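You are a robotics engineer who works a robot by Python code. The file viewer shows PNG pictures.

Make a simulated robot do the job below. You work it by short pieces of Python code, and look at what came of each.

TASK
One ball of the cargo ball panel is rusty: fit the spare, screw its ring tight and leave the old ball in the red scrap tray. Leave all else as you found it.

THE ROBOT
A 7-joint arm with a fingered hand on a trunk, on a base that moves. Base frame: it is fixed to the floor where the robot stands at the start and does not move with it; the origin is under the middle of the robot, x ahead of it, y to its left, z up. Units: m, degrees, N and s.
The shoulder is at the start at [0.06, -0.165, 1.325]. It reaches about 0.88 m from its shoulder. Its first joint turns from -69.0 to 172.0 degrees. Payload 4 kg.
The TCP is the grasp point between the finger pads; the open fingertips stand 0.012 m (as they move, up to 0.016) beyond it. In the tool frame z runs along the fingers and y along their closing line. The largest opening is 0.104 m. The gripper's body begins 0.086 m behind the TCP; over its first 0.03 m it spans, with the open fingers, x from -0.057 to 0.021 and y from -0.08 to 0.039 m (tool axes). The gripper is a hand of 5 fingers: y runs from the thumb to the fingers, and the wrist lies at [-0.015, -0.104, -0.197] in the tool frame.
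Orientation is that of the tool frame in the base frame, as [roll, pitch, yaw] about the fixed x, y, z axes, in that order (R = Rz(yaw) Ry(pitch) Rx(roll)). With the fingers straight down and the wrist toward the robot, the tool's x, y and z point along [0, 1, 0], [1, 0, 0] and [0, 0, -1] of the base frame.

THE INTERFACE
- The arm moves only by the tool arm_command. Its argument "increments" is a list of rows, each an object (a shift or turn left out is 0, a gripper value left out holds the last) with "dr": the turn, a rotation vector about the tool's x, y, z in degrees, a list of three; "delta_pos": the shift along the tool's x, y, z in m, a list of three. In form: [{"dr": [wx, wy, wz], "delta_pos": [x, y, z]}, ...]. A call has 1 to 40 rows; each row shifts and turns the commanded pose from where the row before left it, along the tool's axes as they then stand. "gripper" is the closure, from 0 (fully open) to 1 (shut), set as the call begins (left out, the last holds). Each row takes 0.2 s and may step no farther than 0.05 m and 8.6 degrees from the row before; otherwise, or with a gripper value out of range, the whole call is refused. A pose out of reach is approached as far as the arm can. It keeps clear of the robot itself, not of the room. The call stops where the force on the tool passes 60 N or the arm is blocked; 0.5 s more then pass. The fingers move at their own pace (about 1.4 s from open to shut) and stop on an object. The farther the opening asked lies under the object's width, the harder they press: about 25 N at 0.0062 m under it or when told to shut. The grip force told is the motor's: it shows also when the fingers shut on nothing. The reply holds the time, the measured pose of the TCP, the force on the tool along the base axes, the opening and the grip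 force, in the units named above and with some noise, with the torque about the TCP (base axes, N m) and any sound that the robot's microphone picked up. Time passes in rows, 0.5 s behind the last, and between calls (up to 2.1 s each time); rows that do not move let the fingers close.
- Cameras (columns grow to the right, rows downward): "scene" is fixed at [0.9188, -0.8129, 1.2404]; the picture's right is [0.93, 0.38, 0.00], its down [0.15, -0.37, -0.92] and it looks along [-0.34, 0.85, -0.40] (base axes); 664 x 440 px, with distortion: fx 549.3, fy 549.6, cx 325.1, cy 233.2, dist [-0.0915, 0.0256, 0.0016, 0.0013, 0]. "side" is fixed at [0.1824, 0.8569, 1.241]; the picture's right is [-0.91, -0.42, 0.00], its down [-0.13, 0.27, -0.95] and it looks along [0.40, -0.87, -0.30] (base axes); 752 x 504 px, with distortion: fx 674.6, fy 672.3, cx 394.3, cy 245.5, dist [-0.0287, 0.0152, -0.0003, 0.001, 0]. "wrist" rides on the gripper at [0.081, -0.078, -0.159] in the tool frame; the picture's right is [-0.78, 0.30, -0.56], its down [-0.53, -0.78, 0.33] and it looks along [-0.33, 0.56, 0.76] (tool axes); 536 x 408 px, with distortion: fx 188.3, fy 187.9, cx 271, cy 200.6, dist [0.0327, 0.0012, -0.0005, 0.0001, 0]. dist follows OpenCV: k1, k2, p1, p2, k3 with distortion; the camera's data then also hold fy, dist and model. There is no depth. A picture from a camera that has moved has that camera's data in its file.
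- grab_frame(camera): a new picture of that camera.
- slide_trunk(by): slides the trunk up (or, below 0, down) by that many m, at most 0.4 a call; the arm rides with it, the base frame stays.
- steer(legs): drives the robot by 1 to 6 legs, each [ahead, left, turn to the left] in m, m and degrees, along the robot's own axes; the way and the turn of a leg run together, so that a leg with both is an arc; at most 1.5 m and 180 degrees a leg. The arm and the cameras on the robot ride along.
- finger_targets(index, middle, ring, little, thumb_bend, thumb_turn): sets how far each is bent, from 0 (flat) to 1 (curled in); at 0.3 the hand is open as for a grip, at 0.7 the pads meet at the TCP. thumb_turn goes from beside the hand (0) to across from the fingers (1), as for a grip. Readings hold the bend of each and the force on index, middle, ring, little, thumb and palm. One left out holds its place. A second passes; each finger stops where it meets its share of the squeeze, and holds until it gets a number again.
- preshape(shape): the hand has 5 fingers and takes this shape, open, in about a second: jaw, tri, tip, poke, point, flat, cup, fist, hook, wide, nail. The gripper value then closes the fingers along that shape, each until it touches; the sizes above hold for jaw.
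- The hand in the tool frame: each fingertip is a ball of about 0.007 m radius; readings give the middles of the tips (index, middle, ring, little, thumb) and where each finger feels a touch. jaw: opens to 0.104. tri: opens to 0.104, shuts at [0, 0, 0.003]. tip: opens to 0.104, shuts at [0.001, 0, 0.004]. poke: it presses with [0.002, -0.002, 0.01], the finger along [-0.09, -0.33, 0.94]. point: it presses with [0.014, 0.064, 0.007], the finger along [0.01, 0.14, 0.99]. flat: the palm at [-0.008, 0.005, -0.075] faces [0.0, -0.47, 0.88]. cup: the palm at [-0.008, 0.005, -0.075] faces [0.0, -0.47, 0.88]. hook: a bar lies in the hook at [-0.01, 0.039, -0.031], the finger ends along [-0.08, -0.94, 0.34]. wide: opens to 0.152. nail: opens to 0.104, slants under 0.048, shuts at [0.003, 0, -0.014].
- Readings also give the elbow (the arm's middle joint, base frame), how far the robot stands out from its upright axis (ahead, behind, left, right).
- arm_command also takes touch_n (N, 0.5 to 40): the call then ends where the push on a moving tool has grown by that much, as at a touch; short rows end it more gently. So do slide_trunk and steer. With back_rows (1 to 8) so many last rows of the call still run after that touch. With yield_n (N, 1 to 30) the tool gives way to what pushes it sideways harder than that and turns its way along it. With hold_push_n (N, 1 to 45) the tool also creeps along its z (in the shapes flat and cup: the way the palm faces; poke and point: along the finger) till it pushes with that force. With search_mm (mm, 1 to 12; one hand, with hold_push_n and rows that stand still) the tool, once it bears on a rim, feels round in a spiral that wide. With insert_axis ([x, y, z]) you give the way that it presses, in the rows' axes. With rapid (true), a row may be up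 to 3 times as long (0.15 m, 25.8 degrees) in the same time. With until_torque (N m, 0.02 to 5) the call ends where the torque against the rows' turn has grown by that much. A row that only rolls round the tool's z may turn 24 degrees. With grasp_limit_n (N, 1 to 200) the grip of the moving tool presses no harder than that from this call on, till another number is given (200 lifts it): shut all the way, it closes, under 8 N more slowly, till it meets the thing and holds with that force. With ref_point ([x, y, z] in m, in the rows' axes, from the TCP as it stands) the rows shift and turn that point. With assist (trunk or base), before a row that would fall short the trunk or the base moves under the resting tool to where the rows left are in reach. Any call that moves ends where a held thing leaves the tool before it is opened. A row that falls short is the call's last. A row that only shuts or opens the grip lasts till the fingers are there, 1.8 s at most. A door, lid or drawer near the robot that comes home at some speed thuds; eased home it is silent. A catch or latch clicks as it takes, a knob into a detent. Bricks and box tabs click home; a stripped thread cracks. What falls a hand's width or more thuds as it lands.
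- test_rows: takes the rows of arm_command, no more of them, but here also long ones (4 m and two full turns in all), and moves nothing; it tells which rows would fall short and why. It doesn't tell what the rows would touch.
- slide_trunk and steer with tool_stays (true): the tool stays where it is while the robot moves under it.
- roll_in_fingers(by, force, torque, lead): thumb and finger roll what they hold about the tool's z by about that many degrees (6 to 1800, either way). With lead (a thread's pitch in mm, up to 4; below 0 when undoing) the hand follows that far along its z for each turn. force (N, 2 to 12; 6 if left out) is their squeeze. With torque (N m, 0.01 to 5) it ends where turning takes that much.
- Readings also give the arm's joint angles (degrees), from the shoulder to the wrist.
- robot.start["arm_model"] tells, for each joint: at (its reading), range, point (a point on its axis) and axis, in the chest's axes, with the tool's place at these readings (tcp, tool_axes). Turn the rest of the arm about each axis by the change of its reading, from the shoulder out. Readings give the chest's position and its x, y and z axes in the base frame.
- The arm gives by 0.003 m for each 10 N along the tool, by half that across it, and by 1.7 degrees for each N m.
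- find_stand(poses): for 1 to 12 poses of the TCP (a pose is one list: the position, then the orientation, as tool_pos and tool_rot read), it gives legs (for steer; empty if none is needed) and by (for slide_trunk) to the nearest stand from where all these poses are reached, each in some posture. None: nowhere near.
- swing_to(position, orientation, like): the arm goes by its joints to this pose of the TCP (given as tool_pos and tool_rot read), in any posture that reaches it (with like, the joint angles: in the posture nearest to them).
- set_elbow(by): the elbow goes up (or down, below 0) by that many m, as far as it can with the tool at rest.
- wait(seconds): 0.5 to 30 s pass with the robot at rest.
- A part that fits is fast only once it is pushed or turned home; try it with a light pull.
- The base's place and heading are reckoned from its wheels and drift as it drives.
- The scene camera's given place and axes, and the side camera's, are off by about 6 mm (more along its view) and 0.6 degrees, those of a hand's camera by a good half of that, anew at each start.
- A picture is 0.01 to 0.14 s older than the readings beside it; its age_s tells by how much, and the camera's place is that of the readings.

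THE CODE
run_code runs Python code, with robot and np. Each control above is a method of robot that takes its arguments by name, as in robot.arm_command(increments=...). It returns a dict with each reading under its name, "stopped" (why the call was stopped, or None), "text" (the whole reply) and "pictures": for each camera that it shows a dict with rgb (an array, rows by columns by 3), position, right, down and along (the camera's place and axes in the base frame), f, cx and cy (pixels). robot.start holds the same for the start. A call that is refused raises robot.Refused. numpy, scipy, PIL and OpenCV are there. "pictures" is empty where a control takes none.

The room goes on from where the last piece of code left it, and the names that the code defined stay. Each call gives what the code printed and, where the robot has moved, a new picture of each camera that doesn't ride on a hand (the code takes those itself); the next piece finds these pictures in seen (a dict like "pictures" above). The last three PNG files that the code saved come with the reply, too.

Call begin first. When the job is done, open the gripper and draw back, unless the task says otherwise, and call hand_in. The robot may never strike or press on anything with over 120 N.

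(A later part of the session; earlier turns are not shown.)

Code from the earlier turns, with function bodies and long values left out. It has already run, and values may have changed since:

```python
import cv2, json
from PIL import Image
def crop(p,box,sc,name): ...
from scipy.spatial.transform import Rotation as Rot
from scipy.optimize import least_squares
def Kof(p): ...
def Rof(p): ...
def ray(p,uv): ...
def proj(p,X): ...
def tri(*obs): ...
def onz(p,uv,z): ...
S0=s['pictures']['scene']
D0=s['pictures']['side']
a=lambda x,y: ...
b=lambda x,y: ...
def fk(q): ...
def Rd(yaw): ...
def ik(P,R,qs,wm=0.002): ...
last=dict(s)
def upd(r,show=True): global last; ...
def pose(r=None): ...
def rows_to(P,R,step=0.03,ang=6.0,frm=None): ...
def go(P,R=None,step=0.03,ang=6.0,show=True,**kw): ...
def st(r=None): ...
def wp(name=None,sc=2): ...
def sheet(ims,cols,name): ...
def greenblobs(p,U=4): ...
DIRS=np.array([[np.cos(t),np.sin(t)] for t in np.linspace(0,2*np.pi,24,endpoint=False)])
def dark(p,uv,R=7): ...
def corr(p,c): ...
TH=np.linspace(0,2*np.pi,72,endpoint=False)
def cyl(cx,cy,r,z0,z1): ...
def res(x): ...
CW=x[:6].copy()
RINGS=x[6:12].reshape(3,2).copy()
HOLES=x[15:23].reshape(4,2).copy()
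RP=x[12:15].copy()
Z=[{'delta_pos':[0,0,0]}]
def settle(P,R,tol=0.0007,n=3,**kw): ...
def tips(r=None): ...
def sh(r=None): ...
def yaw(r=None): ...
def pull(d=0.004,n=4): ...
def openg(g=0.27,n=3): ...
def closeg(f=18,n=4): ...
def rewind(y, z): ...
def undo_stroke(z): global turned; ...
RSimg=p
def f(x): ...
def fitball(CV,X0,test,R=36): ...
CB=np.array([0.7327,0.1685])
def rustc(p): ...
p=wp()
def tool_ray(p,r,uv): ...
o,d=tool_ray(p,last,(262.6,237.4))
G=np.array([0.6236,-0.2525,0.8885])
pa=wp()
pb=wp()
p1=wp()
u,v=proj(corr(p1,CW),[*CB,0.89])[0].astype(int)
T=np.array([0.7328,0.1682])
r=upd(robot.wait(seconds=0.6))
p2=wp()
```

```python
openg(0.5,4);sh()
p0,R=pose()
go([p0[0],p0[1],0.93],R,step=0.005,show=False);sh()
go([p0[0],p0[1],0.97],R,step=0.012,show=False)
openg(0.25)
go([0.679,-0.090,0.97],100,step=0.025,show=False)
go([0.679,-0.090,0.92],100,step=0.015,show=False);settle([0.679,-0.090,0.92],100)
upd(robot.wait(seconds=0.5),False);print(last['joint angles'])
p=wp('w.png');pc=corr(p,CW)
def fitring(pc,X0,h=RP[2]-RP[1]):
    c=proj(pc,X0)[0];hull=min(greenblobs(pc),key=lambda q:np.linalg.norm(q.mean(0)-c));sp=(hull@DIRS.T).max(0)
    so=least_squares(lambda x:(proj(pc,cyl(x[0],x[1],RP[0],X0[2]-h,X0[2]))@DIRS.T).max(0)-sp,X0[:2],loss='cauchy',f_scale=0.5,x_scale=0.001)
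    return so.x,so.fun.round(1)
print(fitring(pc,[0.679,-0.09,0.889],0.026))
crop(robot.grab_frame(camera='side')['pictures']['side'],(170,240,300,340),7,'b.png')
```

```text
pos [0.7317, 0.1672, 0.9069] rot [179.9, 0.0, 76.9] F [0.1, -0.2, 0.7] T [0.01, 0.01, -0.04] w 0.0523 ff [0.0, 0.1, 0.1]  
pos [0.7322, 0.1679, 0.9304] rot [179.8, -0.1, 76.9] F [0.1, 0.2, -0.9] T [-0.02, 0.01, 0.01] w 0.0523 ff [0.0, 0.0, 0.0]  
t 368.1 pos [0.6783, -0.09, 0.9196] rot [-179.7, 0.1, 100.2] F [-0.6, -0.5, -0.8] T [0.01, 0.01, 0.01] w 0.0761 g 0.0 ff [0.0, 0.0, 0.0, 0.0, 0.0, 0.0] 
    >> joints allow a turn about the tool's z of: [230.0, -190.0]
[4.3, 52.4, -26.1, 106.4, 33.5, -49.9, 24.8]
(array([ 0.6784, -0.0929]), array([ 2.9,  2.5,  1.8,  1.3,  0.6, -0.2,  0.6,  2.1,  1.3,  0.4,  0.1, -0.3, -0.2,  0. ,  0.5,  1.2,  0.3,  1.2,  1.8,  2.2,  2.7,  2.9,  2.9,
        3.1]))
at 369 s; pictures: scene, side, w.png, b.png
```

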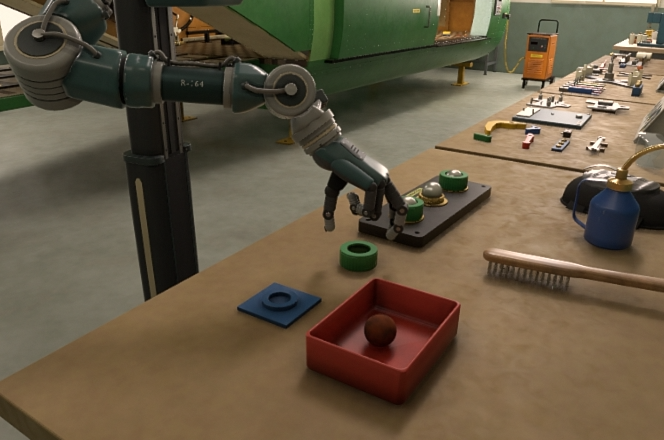

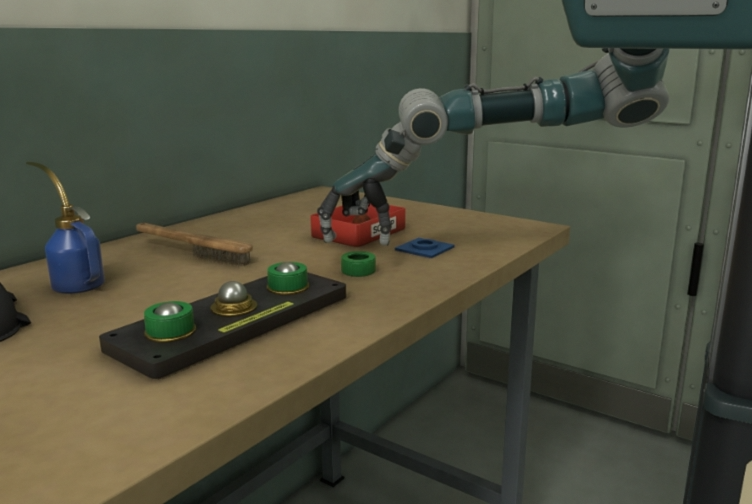

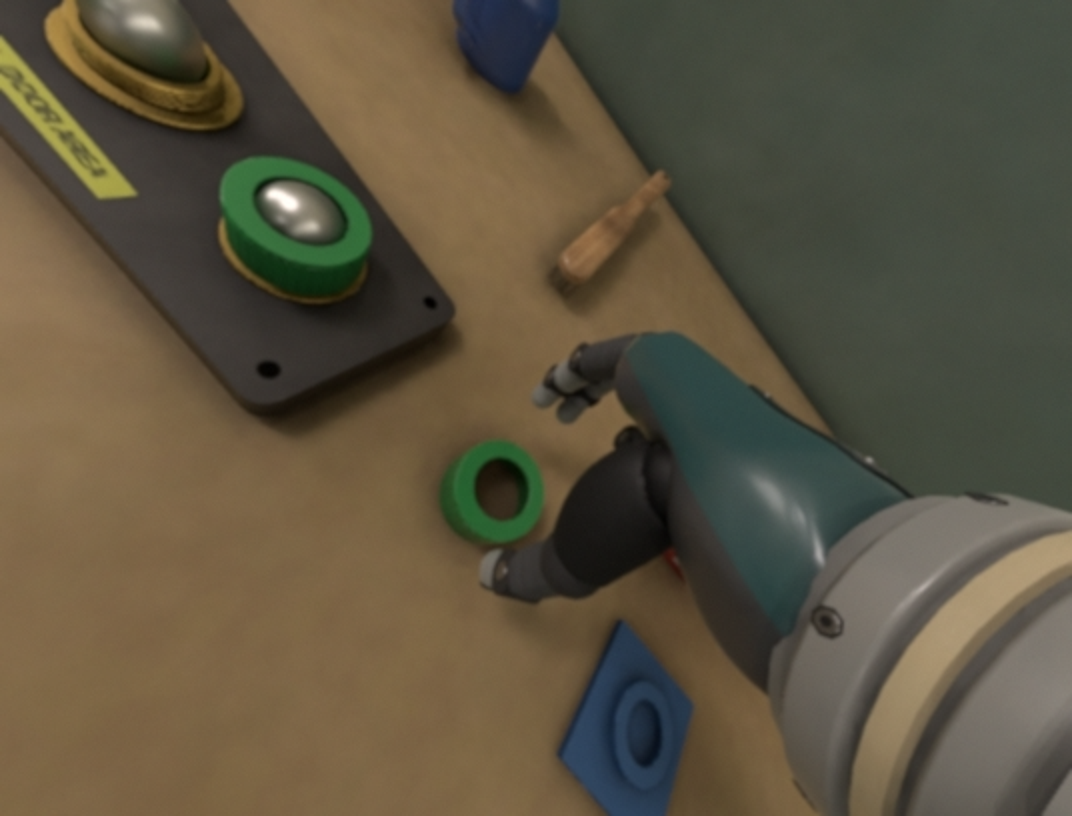

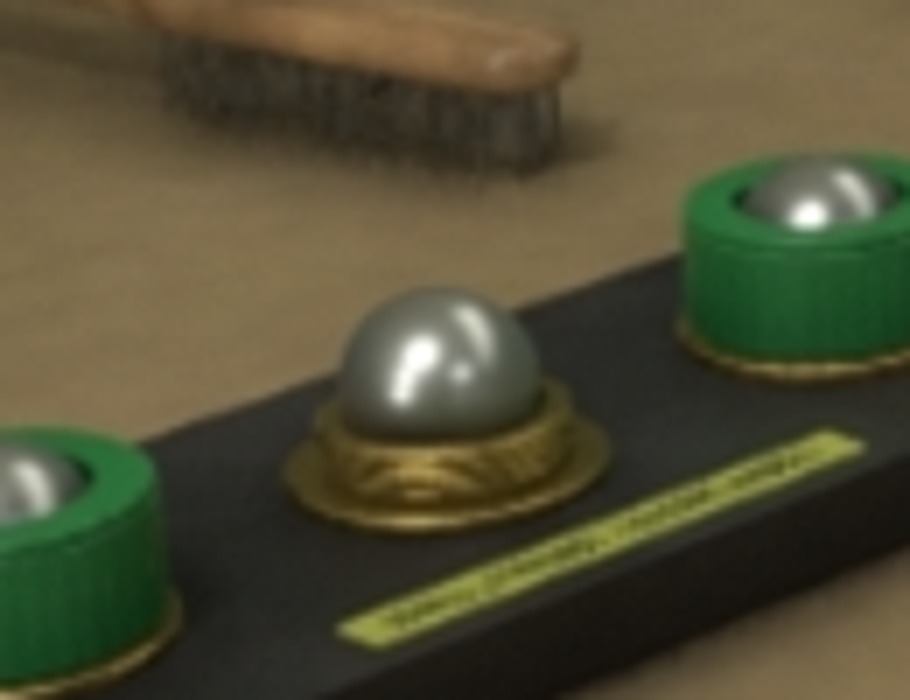

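```python
G=np.array([0.678,-0.0903,0.878])
go(G,100,step=0.004,touch_n=3,show=False);sh();settle(G,100,touch_n=3)
closeg(6,5);st();print(last['fingertips'])
closeg(18,3);st();print(last['fingertips'])
p=wp()
sheet([cv2.resize(q['rgb'][180:300,210:330],None,fx=5,fy=5,interpolation=cv2.INTER_CUBIC) for q in (RSimg,p)],2,'w.png')
Gpose=pose()
```

```text
pos [0.6801, -0.0902, 0.8767] rot [-179.9, -0.1, 100.2] F [1.0, -0.3, 0.1] T [0.01, -0.02, -0.01] w 0.0761 ff [0.0, 0.1, 0.1]  
t 373.9 pos [0.677, -0.0899, 0.878] rot [179.8, 0.0, 99.8] F [0.2, 0.2, -0.6] T [-0.03, -0.02, 0.01] w 0.0761 g 0.0 ff [0.0, 0.0, 0.1, 0.1, 0.0, 0.0] 
    >> joints allow a turn about the tool's z of: [220.0, -190.0]
t 376.2 pos [0.6778, -0.0896, 0.8773] rot [179.8, 0.0, 99.8] F [-0.6, 0.3, 0.8] T [0.01, 0.0, -0.02] w 0.0503 g 6.0 ff [3.2, 2.8, 0.1, 0.0, 5.8, 0.0] 
    >> mean force: [-0.26, -0.08, 0.33]
    >> touch: [[0.0065, 0.026, 0.0037], [-0.0083, 0.0269, 0.0026], -, -, [-0.0006, -0.0274, 0.0023]]
    >> joints allow a turn about the tool's z of: [220.0, -190.0]
[[0.0092, 0.0309, 0.0039], [-0.0096, 0.0323, 0.0028], [-0.0249, -0.006, -0.0633], [-0.036, -0.0067, -0.0692], [-0.0001, -0.0338, 0.0026]]
t 377.1 pos [0.6777, -0.0897, 0.8772] rot [179.8, 0.0, 99.8] F [0.0, -0.3, 0.2] T [0.04, -0.01, 0.01] w 0.0471 g 17.9 ff [8.5, 9.0, 0.0, 0.0, 17.4, 0.0] 
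    >> mean force: [-0.32, 0.11, 0.4]
    >> touch: [[0.0081, 0.0262, 0.0036], [-0.0083, 0.0274, 0.0035], -, -, [-0.0013, -0.0279, 0.0026]]
    >> joints allow a turn about the tool's z of: [220.0, -190.0]
[[0.0092, 0.0309, 0.0039], [-0.0096, 0.0323, 0.0028], [-0.0252, -0.0051, -0.0651], [-0.0371, -0.0062, -0.0694], [0.0003, -0.0317, 0.0034]]
at 377 s; pictures: scene, side, w.png
```

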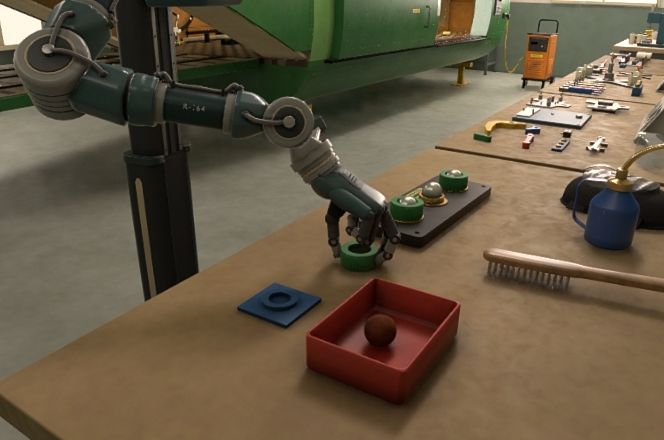

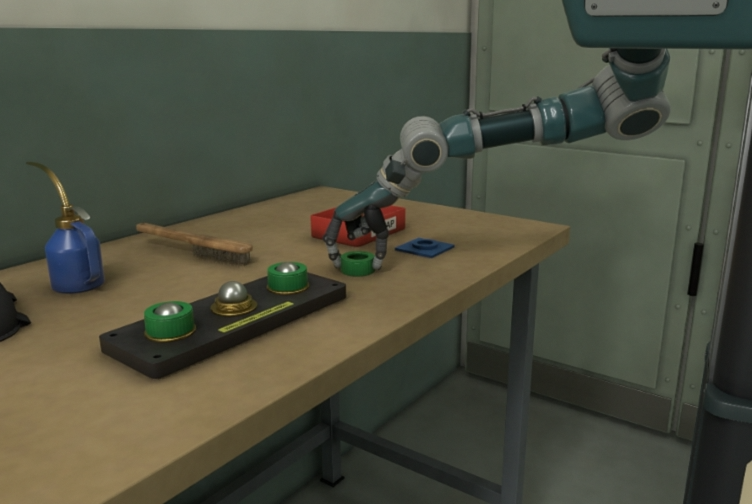

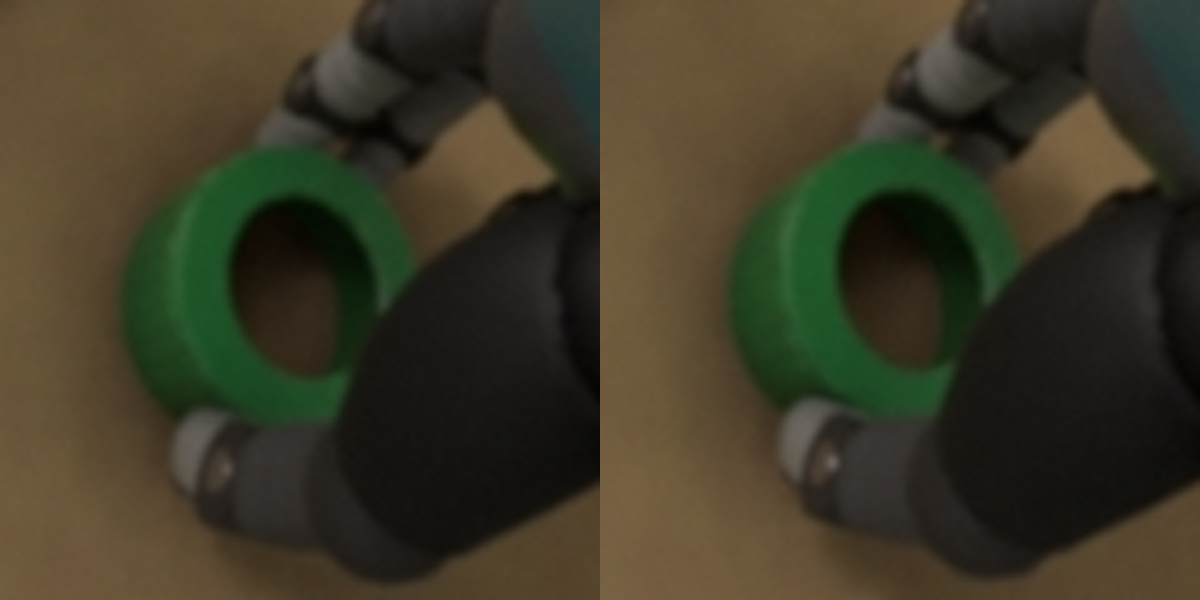

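```python
go([G[0],G[1],0.97],100,step=0.008,show=False);sh()
go([0.7327,0.1688,0.97],130,step=0.02,show=False);sh()
go([0.7327,0.1688,0.965],204,step=0.02,show=False);sh()
go([0.7327,0.1688,0.942],204,step=0.006,show=False,touch_n=3);settle([0.7327,0.1688,0.942],204)
print(last['fingertips'],last['joint angles'])
crop(robot.grab_frame(camera='side')['pictures']['side'],(170,230,300,330),7,'b.png')
crop(robot.grab_frame(camera='scene')['pictures']['scene'],(385,135,485,225),9,'a.png')
p2=wp();Image.fromarray(cv2.resize(p2['rgb'][180:300,200:320],None,fx=5,fy=5,interpolation=cv2.INTER_CUBIC)).save('w.png')
```

```text
pos [0.6775, -0.0907, 0.9709] rot [-179.7, 0.1, 100.3] F [0.2, 0.0, -0.6] T [0.0, 0.0, 0.0] w 0.0464 ff [8.4, 9.0, 17.1]  
pos [0.7334, 0.1681, 0.9685] rot [179.7, -0.1, 129.8] F [-0.9, 0.4, -1.2] T [-0.06, -0.03, -0.02] w 0.046 ff [8.4, 9.0, 17.0]  
pos [0.7326, 0.1701, 0.9654] rot [179.9, 0.0, -155.9] F [0.0, -0.3, -0.5] T [-0.02, 0.01, 0.02] w 0.0459 ff [8.6, 9.2, 17.0]  
t 389.6 pos [0.7316, 0.1672, 0.9415] rot [-179.9, -0.2, -155.9] F [0.1, 0.6, -0.9] T [0.01, 0.01, -0.02] w 0.0459 g 18.0 ff [8.6, 9.2, 0.1, 0.1, 17.0, 0.0] 
    >> touch: [[0.0083, 0.0259, 0.0039], [-0.0077, 0.027, 0.0042], -, -, [-0.0013, -0.0291, 0.0029]]
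    >> joints allow a turn about the tool's z of: [200.0, -100.0]
[[0.009, 0.0301, 0.0039], [-0.0094, 0.0312, 0.0039], [-0.0252, -0.0051, -0.0651], [-0.0373, -0.0064, -0.0709], [0.0, -0.0332, 0.003]] [48.5, 18.0, -54.4, 63.7, 83.2, -82.5, -83.4]
at 390 s; pictures: scene, side, b.png, a.png, w.png
```

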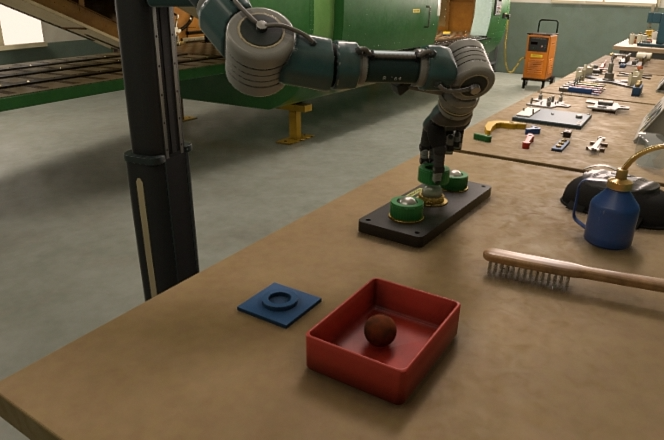

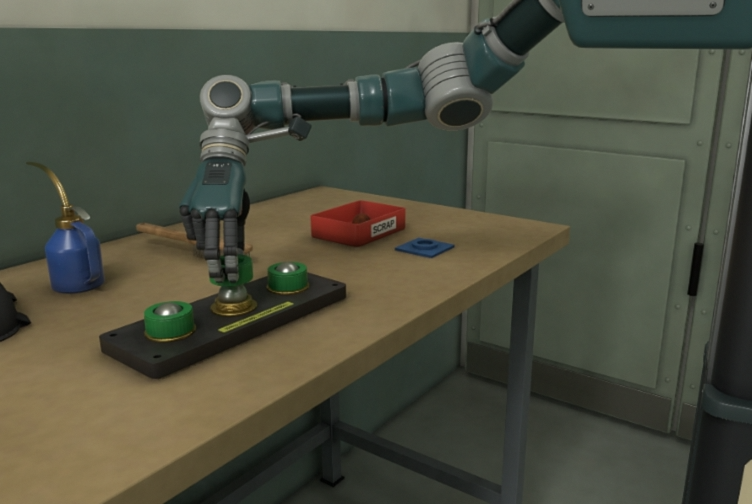

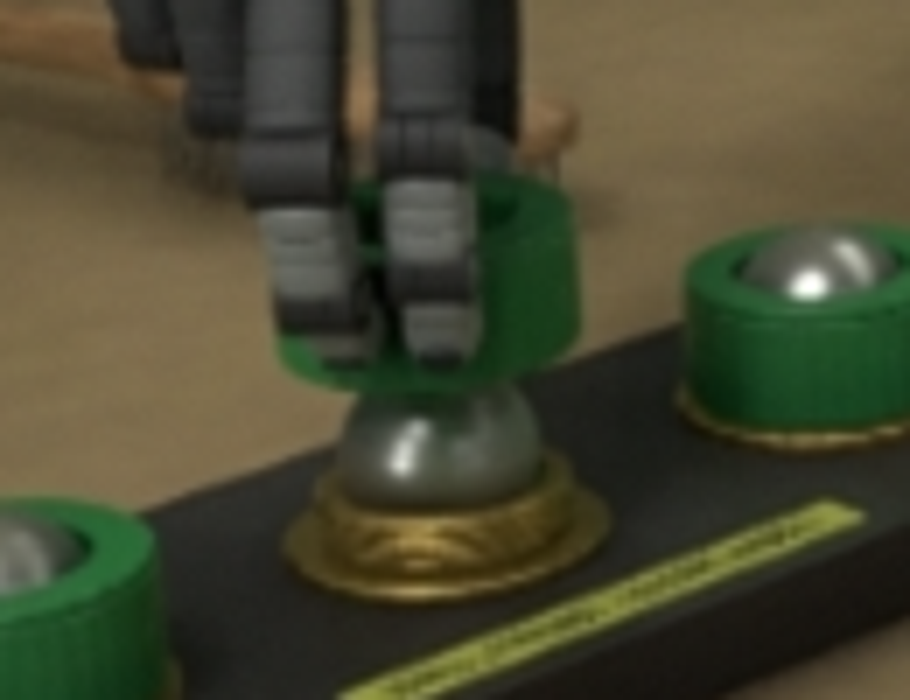

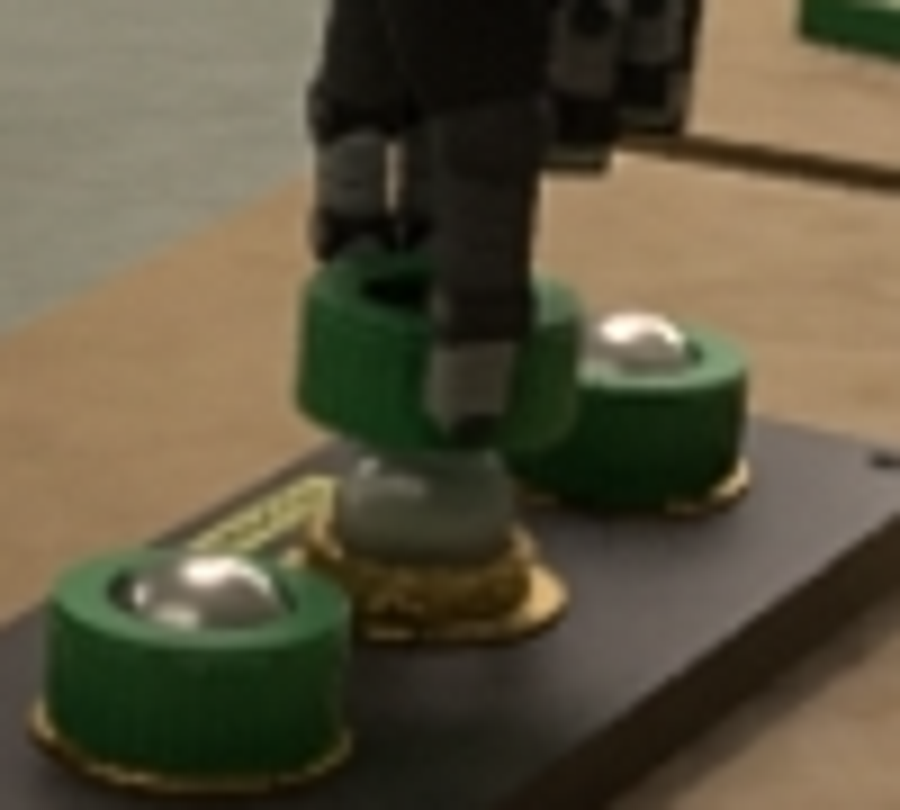

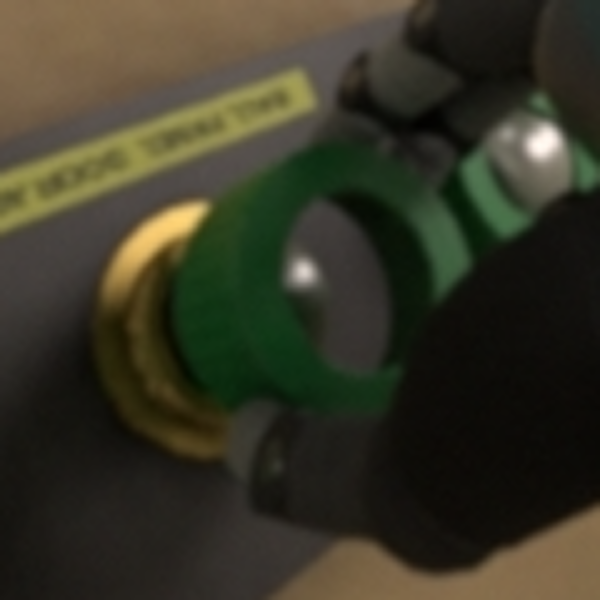

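```python
def avg(cam,n=6):
    ps=[robot.grab_frame(camera=cam)['pictures'][cam] for i in range(n)]
    q=dict(ps[0]);q['rgb']=np.mean([p['rgb'] for p in ps],0).astype(np.uint8);return q
Sn,Dn,Wn=avg('scene'),avg('side'),avg('wrist')
# calibrate fixed cameras on the start pictures (rings + holes) in the arm's present frame
def hull_near(p,X,U=4,th=0.2,minpx=100):
    im=cv2.resize(p['rgb'].astype(np.float32),None,fx=U,fy=U,interpolation=cv2.INTER_CUBIC)
    g=(im[...,1]-np.maximum(im[...,0],im[...,2]))/(im[...,1]+12)
    return g
a=lambda x,y:(340+(x+.5)/6-.5,150+(y+.5)/6-.5)
b=lambda x,y:(90+(x+.5)/4-.5,240+(y+.5)/4-.5)
zt=0.9127;zh=0.883
P3=[[*RINGS[0],zt],[*RINGS[1],zt],[*RINGS[2],zt]]
calS=list(zip(P3,[a(402,308),a(554,220),a(682,143)]))+[([*HOLES[2],zh],a(168,418)),([*HOLES[1],zh],a(860,217)),([*HOLES[3],zh],a(462,496))]
calD=list(zip(P3,[b(790,110),b(571,188),b(314,278)]))+[([*HOLES[2],zh],b(980,179)),([*HOLES[1],zh],b(92,380)),([*HOLES[0],zh],b(268,466))]
def cal(p,obs):
    f=lambda c:np.r_[np.concatenate([proj(corr(p,c),X)[0]-uv for X,uv in obs])/0.3,c[:3]/0.008,c[3:]/0.01]
    so=least_squares(f,np.zeros(6),x_scale=0.001);print(so.x,so.fun[:-6].round(1)*0.3);return so.x
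CS=cal(S0,calS);CD=cal(D0,calD)
def ringpts(c,tilt,r=0.0288,h=0.027):
    R=Rot.from_rotvec([tilt[0],tilt[1],0]).as_matrix()
    return cyl(0,0,r,-h/2,h/2)@R.T+c
def overlay(p,pts,box,sc):
    im=cv2.resize(p['rgb'][box[1]:box[3],box[0]:box[2]],None,fx=sc,fy=sc,interpolation=cv2.INTER_CUBIC)
    im=(255*(im/255.)**0.7).astype(np.uint8)
    for u,v in proj(p,pts): cv2.circle(im,(int((u-box[0]+.5)*sc),int((v-box[1]+.5)*sc)),1,(255,255,0),-1)
    return im
P,R=pose();c0=P+np.array([0,0,-0.002])
cams=[corr(Sn,CS),corr(Dn,CD),corr(Wn,CW)]
boxes=[(398,150,468,220),(197,245,267,315),(225,200,295,270)]
sheet([overlay(p,ringpts(c0,(0,0)),bx,8) for p,bx in zip(cams,boxes)],3,'w.png')
```

```text
[ 0.001  -0.0016  0.0114 -0.0038  0.0028  0.0062] [ 0.12 -0.   -0.12 -0.09  0.24  0.06  0.21  0.15 -0.21 -0.06 -0.21 -0.06]
[ 0.0032  0.0011  0.0193  0.001  -0.001   0.0037] [-0.12  0.18 -0.12 -0.18 -0.54 -0.15  0.12  0.06  0.33 -0.09  0.3   0.18]
at 390 s; pictures: w.png
```

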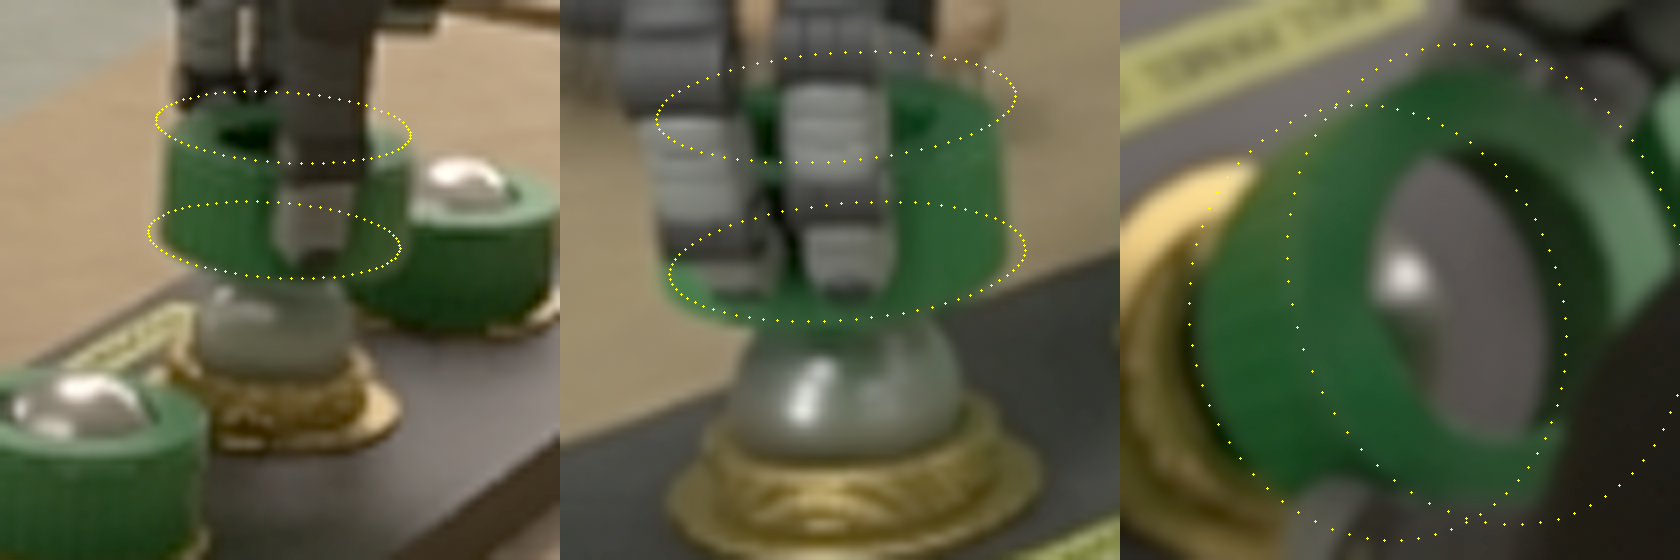

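```python
def circ(c,r,z): return np.c_[c[0]+r*np.cos(TH),c[1]+r*np.sin(TH),np.full(72,z)]
c0=P+np.array([0.0012,0.0005,-0.0035])
pts=np.r_[ringpts(c0,(0,0),0.0277,0.0245),circ(RINGS[1],0.0305,0.8845)]
sheet([overlay(p,pts,bx,8) for p,bx in zip(cams,[(398,150,468,220),(197,248,267,318),(215,200,285,270)])],3,'w.png')
print(P,c0,RINGS[1])
```

```text
[0.7316 0.1672 0.9415] [0.7328 0.1677 0.938 ] [0.7326 0.1681]
at 390 s; pictures: w.png
```

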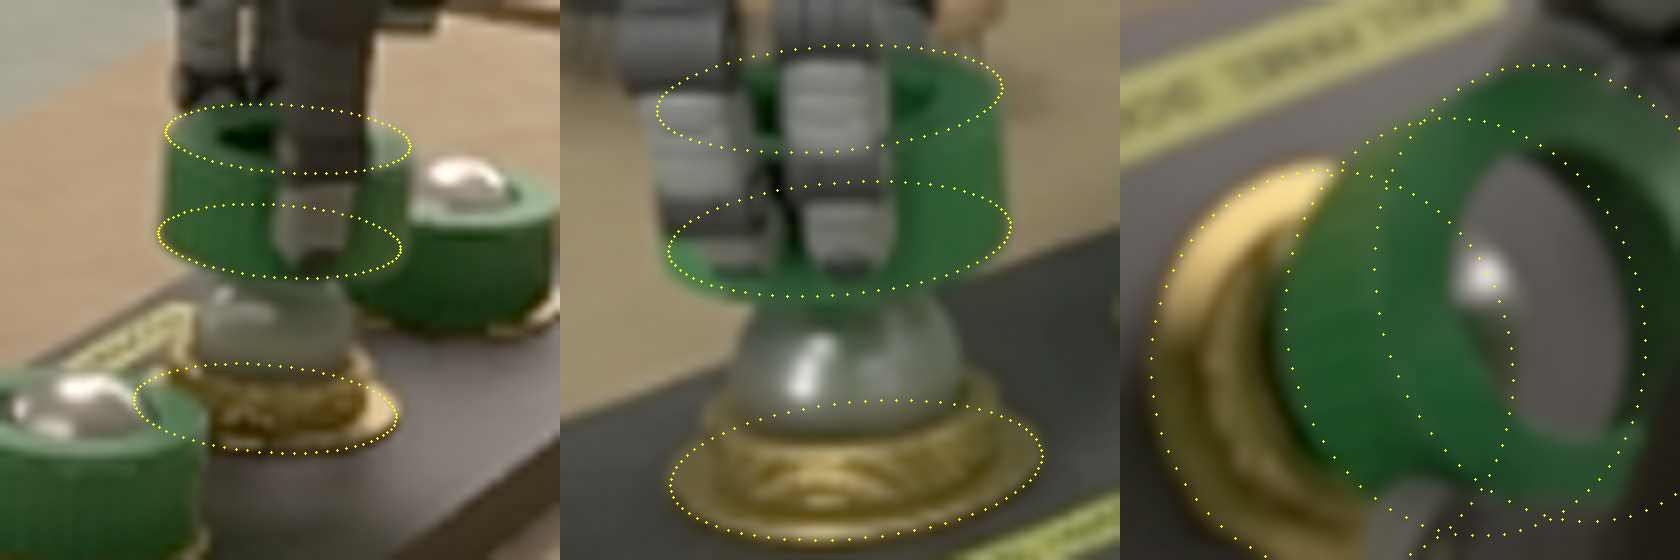

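```python
r=upd(robot.arm_command(increments=[{'delta_pos':[0,0,0.003]}]*7,touch_n=3),False);sh()
if not r['stopped']:
    r=upd(robot.arm_command(increments=[{'delta_pos':[0,0,0.001]}]*16,touch_n=3),False);sh()
r=upd(robot.wait(seconds=0.6))
Sn,Dn,Wn=avg('scene',3),avg('side',3),avg('wrist',3)
cams=[corr(Sn,CS),corr(Dn,CD),corr(Wn,CW)]
P,R=pose();c0=np.array([*RINGS[1],P[2]-0.0035])
pts=np.r_[ringpts(c0,(0,0),0.0277,0.0245),circ(RINGS[1],0.0305,0.8845)]
BX=[(398,155,468,225),(197,255,267,325),(225,200,295,270)]
sheet([overlay(p,pts,bx,8) for p,bx in zip(cams,BX)],3,'w.png')
```

```text
pos [0.7329, 0.167, 0.9201] rot [-179.9, -0.3, -155.9] F [0.0, 0.5, -0.6] T [-0.02, -0.04, 0.0] w 0.0459 ff [8.5, 10.1, 17.7]  
pos [0.7332, 0.1669, 0.9133] rot [-179.9, -0.2, -155.9] F [-0.5, 0.0, -0.6] T [0.01, 0.03, 0.01] w 0.0457 ff [8.4, 10.4, 17.6] stopped in row 10: the force on the tool changed by as much as was asked; the commanded pose now lies on the row's line, as far along as the tool got 
t 394.5 pos [0.7332, 0.1669, 0.9134] rot [-179.9, -0.2, -155.9] F [-0.3, 0.3, 0.1] T [0.01, -0.02, -0.02] w 0.0457 g 18.2 ff [8.4, 10.5, 0.0, 0.0, 17.6, 0.0] 
    >> mean force: [0.28, -0.03, 0.38]
    >> touch: [[0.006, 0.0263, 0.0037], [-0.0077, 0.0268, 0.0035], -, -, [-0.0014, -0.0275, 0.0024]]
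at 394 s; pictures: scene, side, w.png
```

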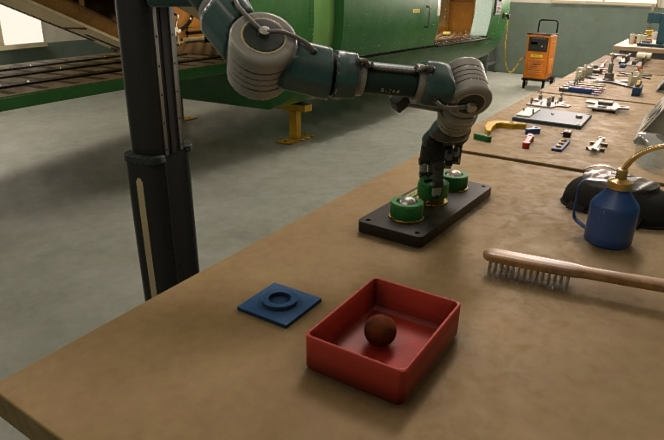

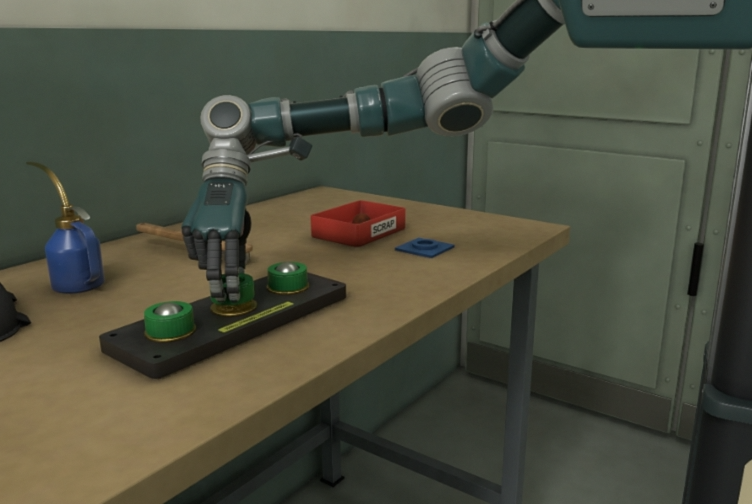

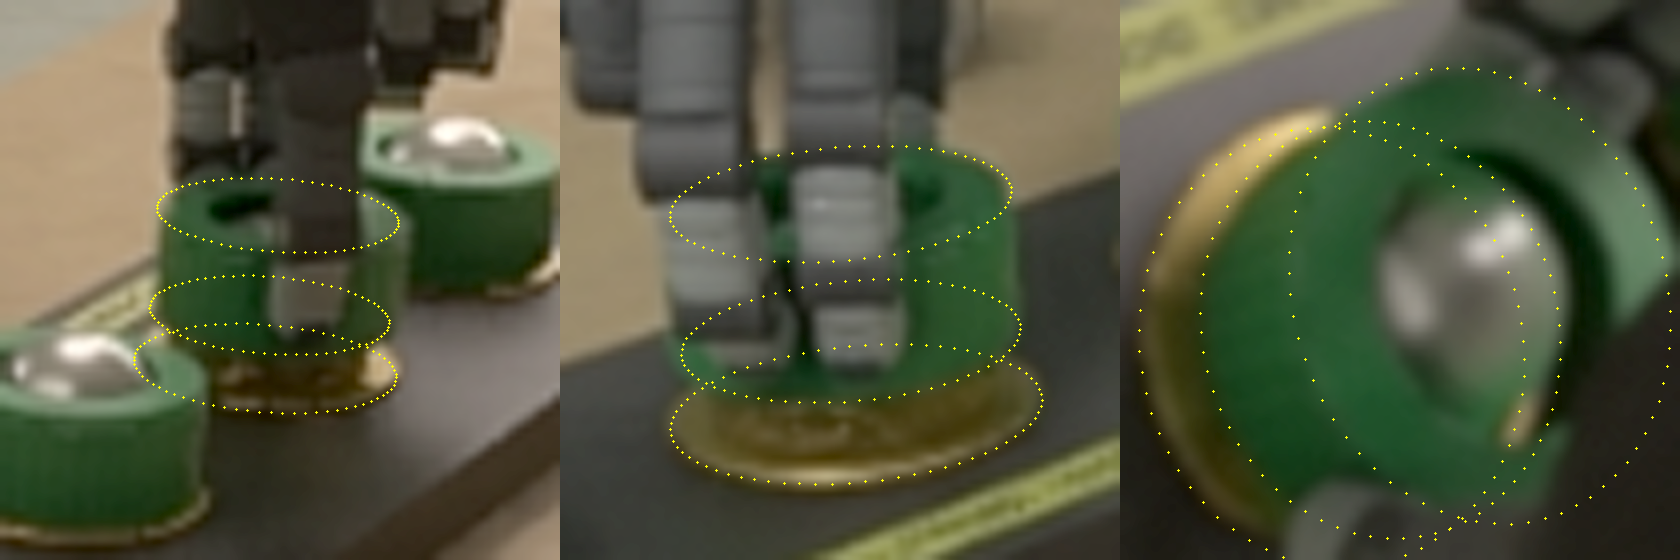

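```python
p0,R=pose()
d=R.T@np.array([-0.0010,0.0013,0.0005])
upd(robot.arm_command(increments=[{'delta_pos':d.tolist()}]+Z*2),False);sh()
r=upd(robot.arm_command(increments=[{'delta_pos':[0,0,0.0007]}]*12,touch_n=3),False);sh()
if last['tool_pos'][2]>0.9112:
    r=upd(robot.arm_command(increments=Z*5,hold_push_n=6,search_mm=3))
r=upd(robot.wait(seconds=0.6))
def look():
    Sn,Dn,Wn=avg('scene',3),avg('side',3),avg('wrist',3)
    cams=[corr(Sn,CS),corr(Dn,CD),corr(Wn,CW)]
    P,R=pose();c0=np.array([*RINGS[1],P[2]-0.0035])
    pts=np.r_[ringpts(c0,(0,0),0.0277,0.0245),circ(RINGS[1],0.0305,0.8845)]
    sheet([overlay(p,pts,bx,8) for p,bx in zip(cams,BX)],3,'w.png')
look()
```

```text
pos [0.7314, 0.1673, 0.9141] rot [-179.9, -0.3, -155.9] F [-0.4, 0.2, 0.2] T [-0.03, 0.01, 0.02] w 0.0457 ff [8.3, 10.4, 17.4]  
pos [0.7313, 0.1678, 0.9085] rot [-180.0, -0.2, -155.9] F [0.2, 0.6, -0.5] T [0.05, 0.01, -0.02] w 0.0457 ff [8.6, 10.4, 18.1] stopped in row 11: the force on the tool changed by as much as was asked; the commanded pose now lies on the row's line, as far along as the tool got 
t 398.5 pos [0.7312, 0.1678, 0.9085] rot [-180.0, -0.2, -155.9] F [-0.1, 0.3, 0.2] T [0.05, 0.05, -0.04] w 0.0454 g 18.1 ff [8.5, 10.5, 0.1, 0.1, 17.8, 0.0] 
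    >> mean force: [0.25, 0.48, -0.88]
    >> touch: [[0.0072, 0.0261, 0.0041], [-0.0077, 0.0272, 0.0028], -, -, [0.0003, -0.0283, 0.0038]]
at 398 s; pictures: scene, side, w.png
```

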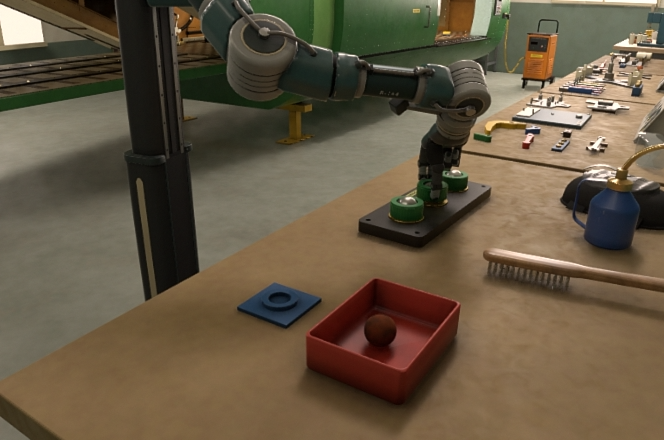

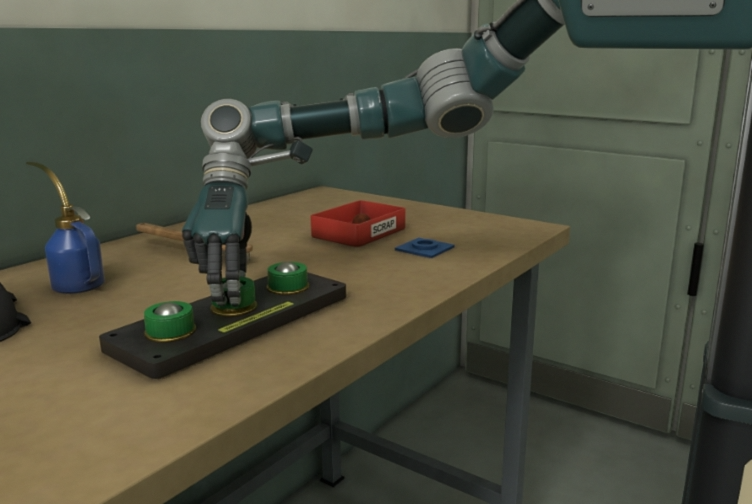

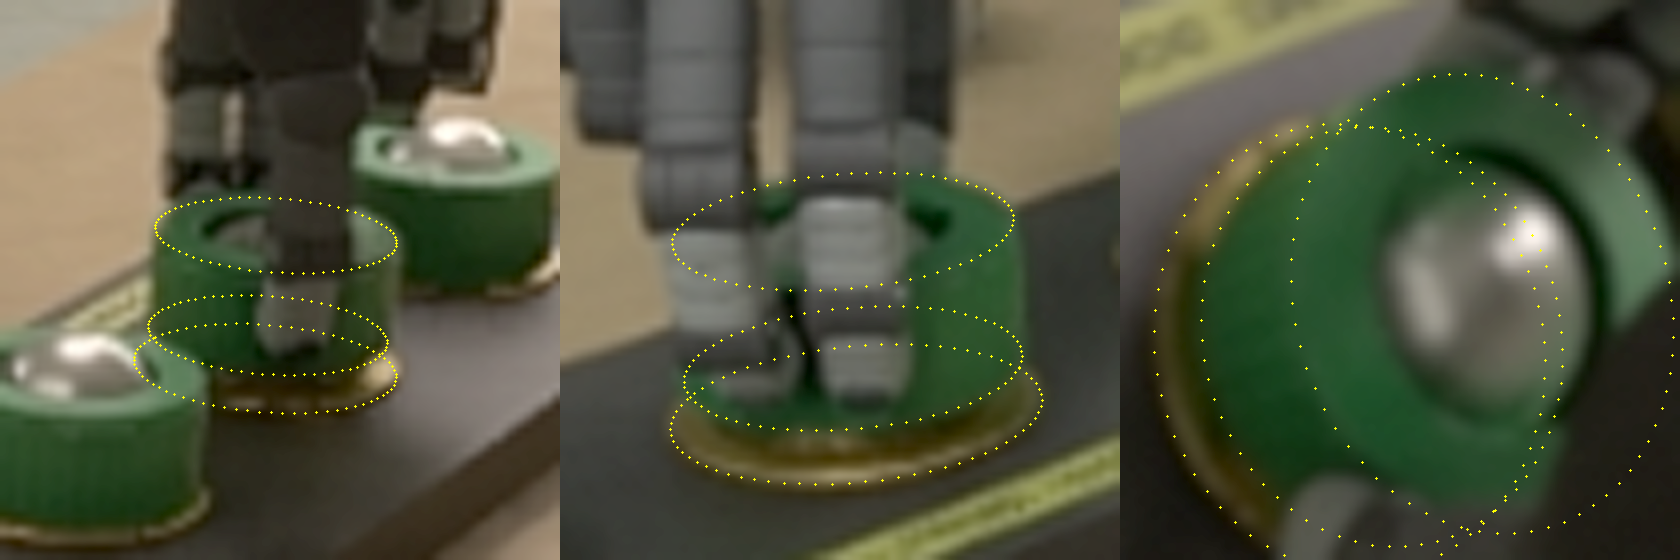

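```python
screwed=0;y0=yaw()
for i in range(4):
    r=upd(robot.arm_command(increments=[{'dr':[0,0,6]}]*6,hold_push_n=4,until_torque=0.25),False);sh()
    if r['stopped']:break
screwed+=y0-yaw();print(screwed,last['fingertips'])
look()
```

```text
pos [0.7312, 0.1692, 0.9086] rot [179.9, 0.0, 168.2] F [-2.8, -0.6, 3.7] T [0.01, 0.0, 0.04] w 0.0454 ff [8.5, 10.0, 18.6]  
pos [0.7316, 0.1694, 0.9085] rot [179.7, 0.0, 132.3] F [-0.6, 2.4, 2.9] T [0.07, -0.02, 0.0] w 0.0449 ff [8.5, 10.3, 16.8]  
pos [0.732, 0.1695, 0.9081] rot [179.7, 0.0, 96.2] F [-0.4, 3.2, 4.0] T [0.02, 0.01, -0.03] w 0.0449 ff [8.4, 9.4, 17.8]  
pos [0.7334, 0.1714, 0.9074] rot [179.8, -0.1, 60.0] F [1.6, 3.3, 4.9] T [0.0, -0.03, 0.02] w 0.0445 ff [8.5, 9.8, 18.4]  
144.1 [[0.0098, 0.0292, 0.0045], [-0.0093, 0.0309, 0.0033], [-0.0252, -0.0051, -0.0651], [-0.0373, -0.0064, -0.0709], [0.0004, -0.0323, 0.0033]]
at 405 s; pictures: scene, side, w.png
```

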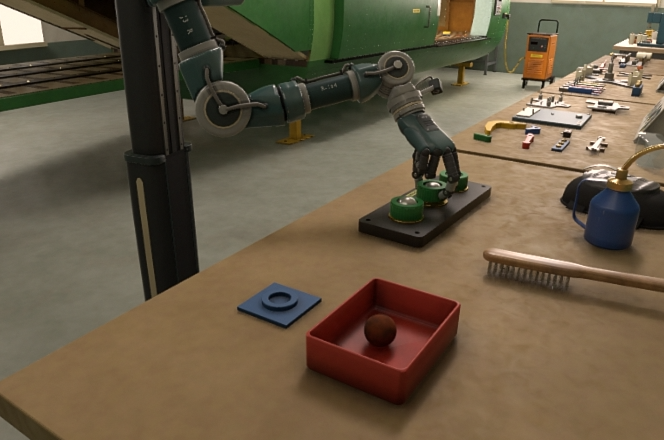

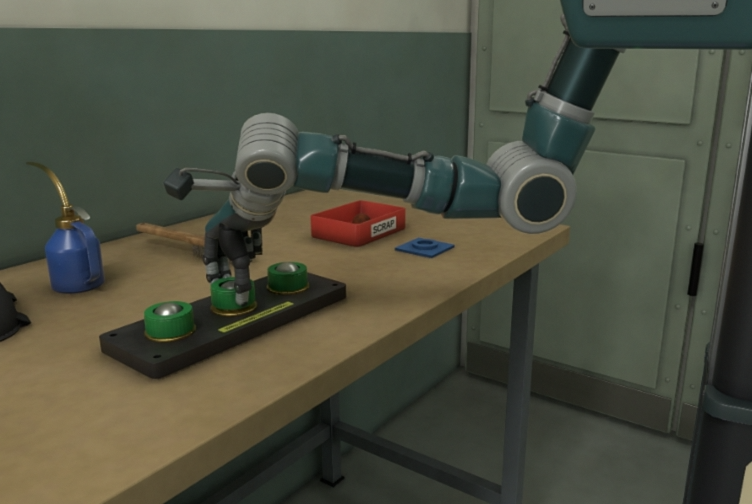

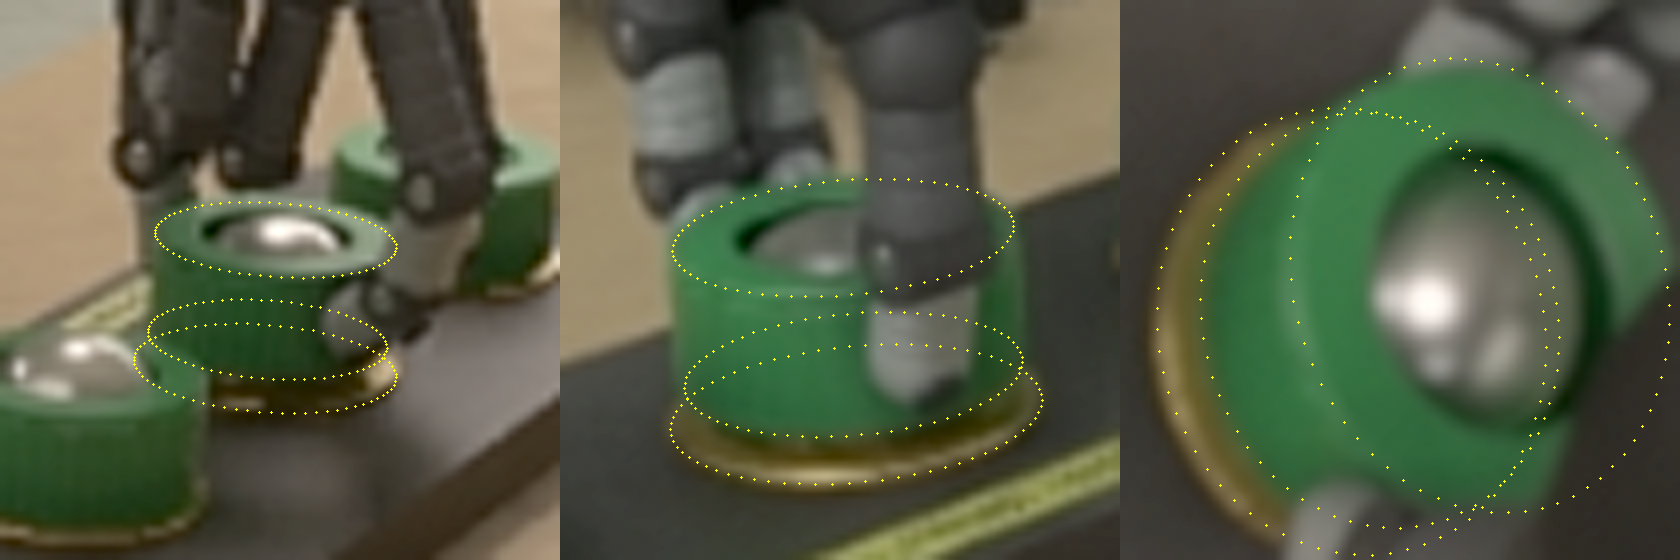

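```python
upd(robot.arm_command(increments=[{'delta_pos':[0,0,-0.0012]}]+Z*2),False);sh()
r=pull(0.004)
```

```text
pos [0.7334, 0.1714, 0.9076] rot [179.7, -0.3, 60.0] F [2.0, 2.1, 1.3] T [0.01, -0.03, 0.02] w 0.0448 ff [9.7, 9.7, 17.5]  
pos [0.7332, 0.1711, 0.9079] rot [179.8, -0.2, 59.8] F [3.3, 2.2, -1.5] T [-0.02, -0.05, 0.03] w 0.0448 ff [9.6, 9.3, 16.5] stopped in row 6: the force on the tool changed by as much as was asked; the commanded pose now lies on the row's line, as far along as the tool got 
[4.34, 3.93, -4.22] [0.0089, 0.0308, 0.0055] [0.0015, -0.0321, 0.003]
at 408 s; pictures: scene, side
```

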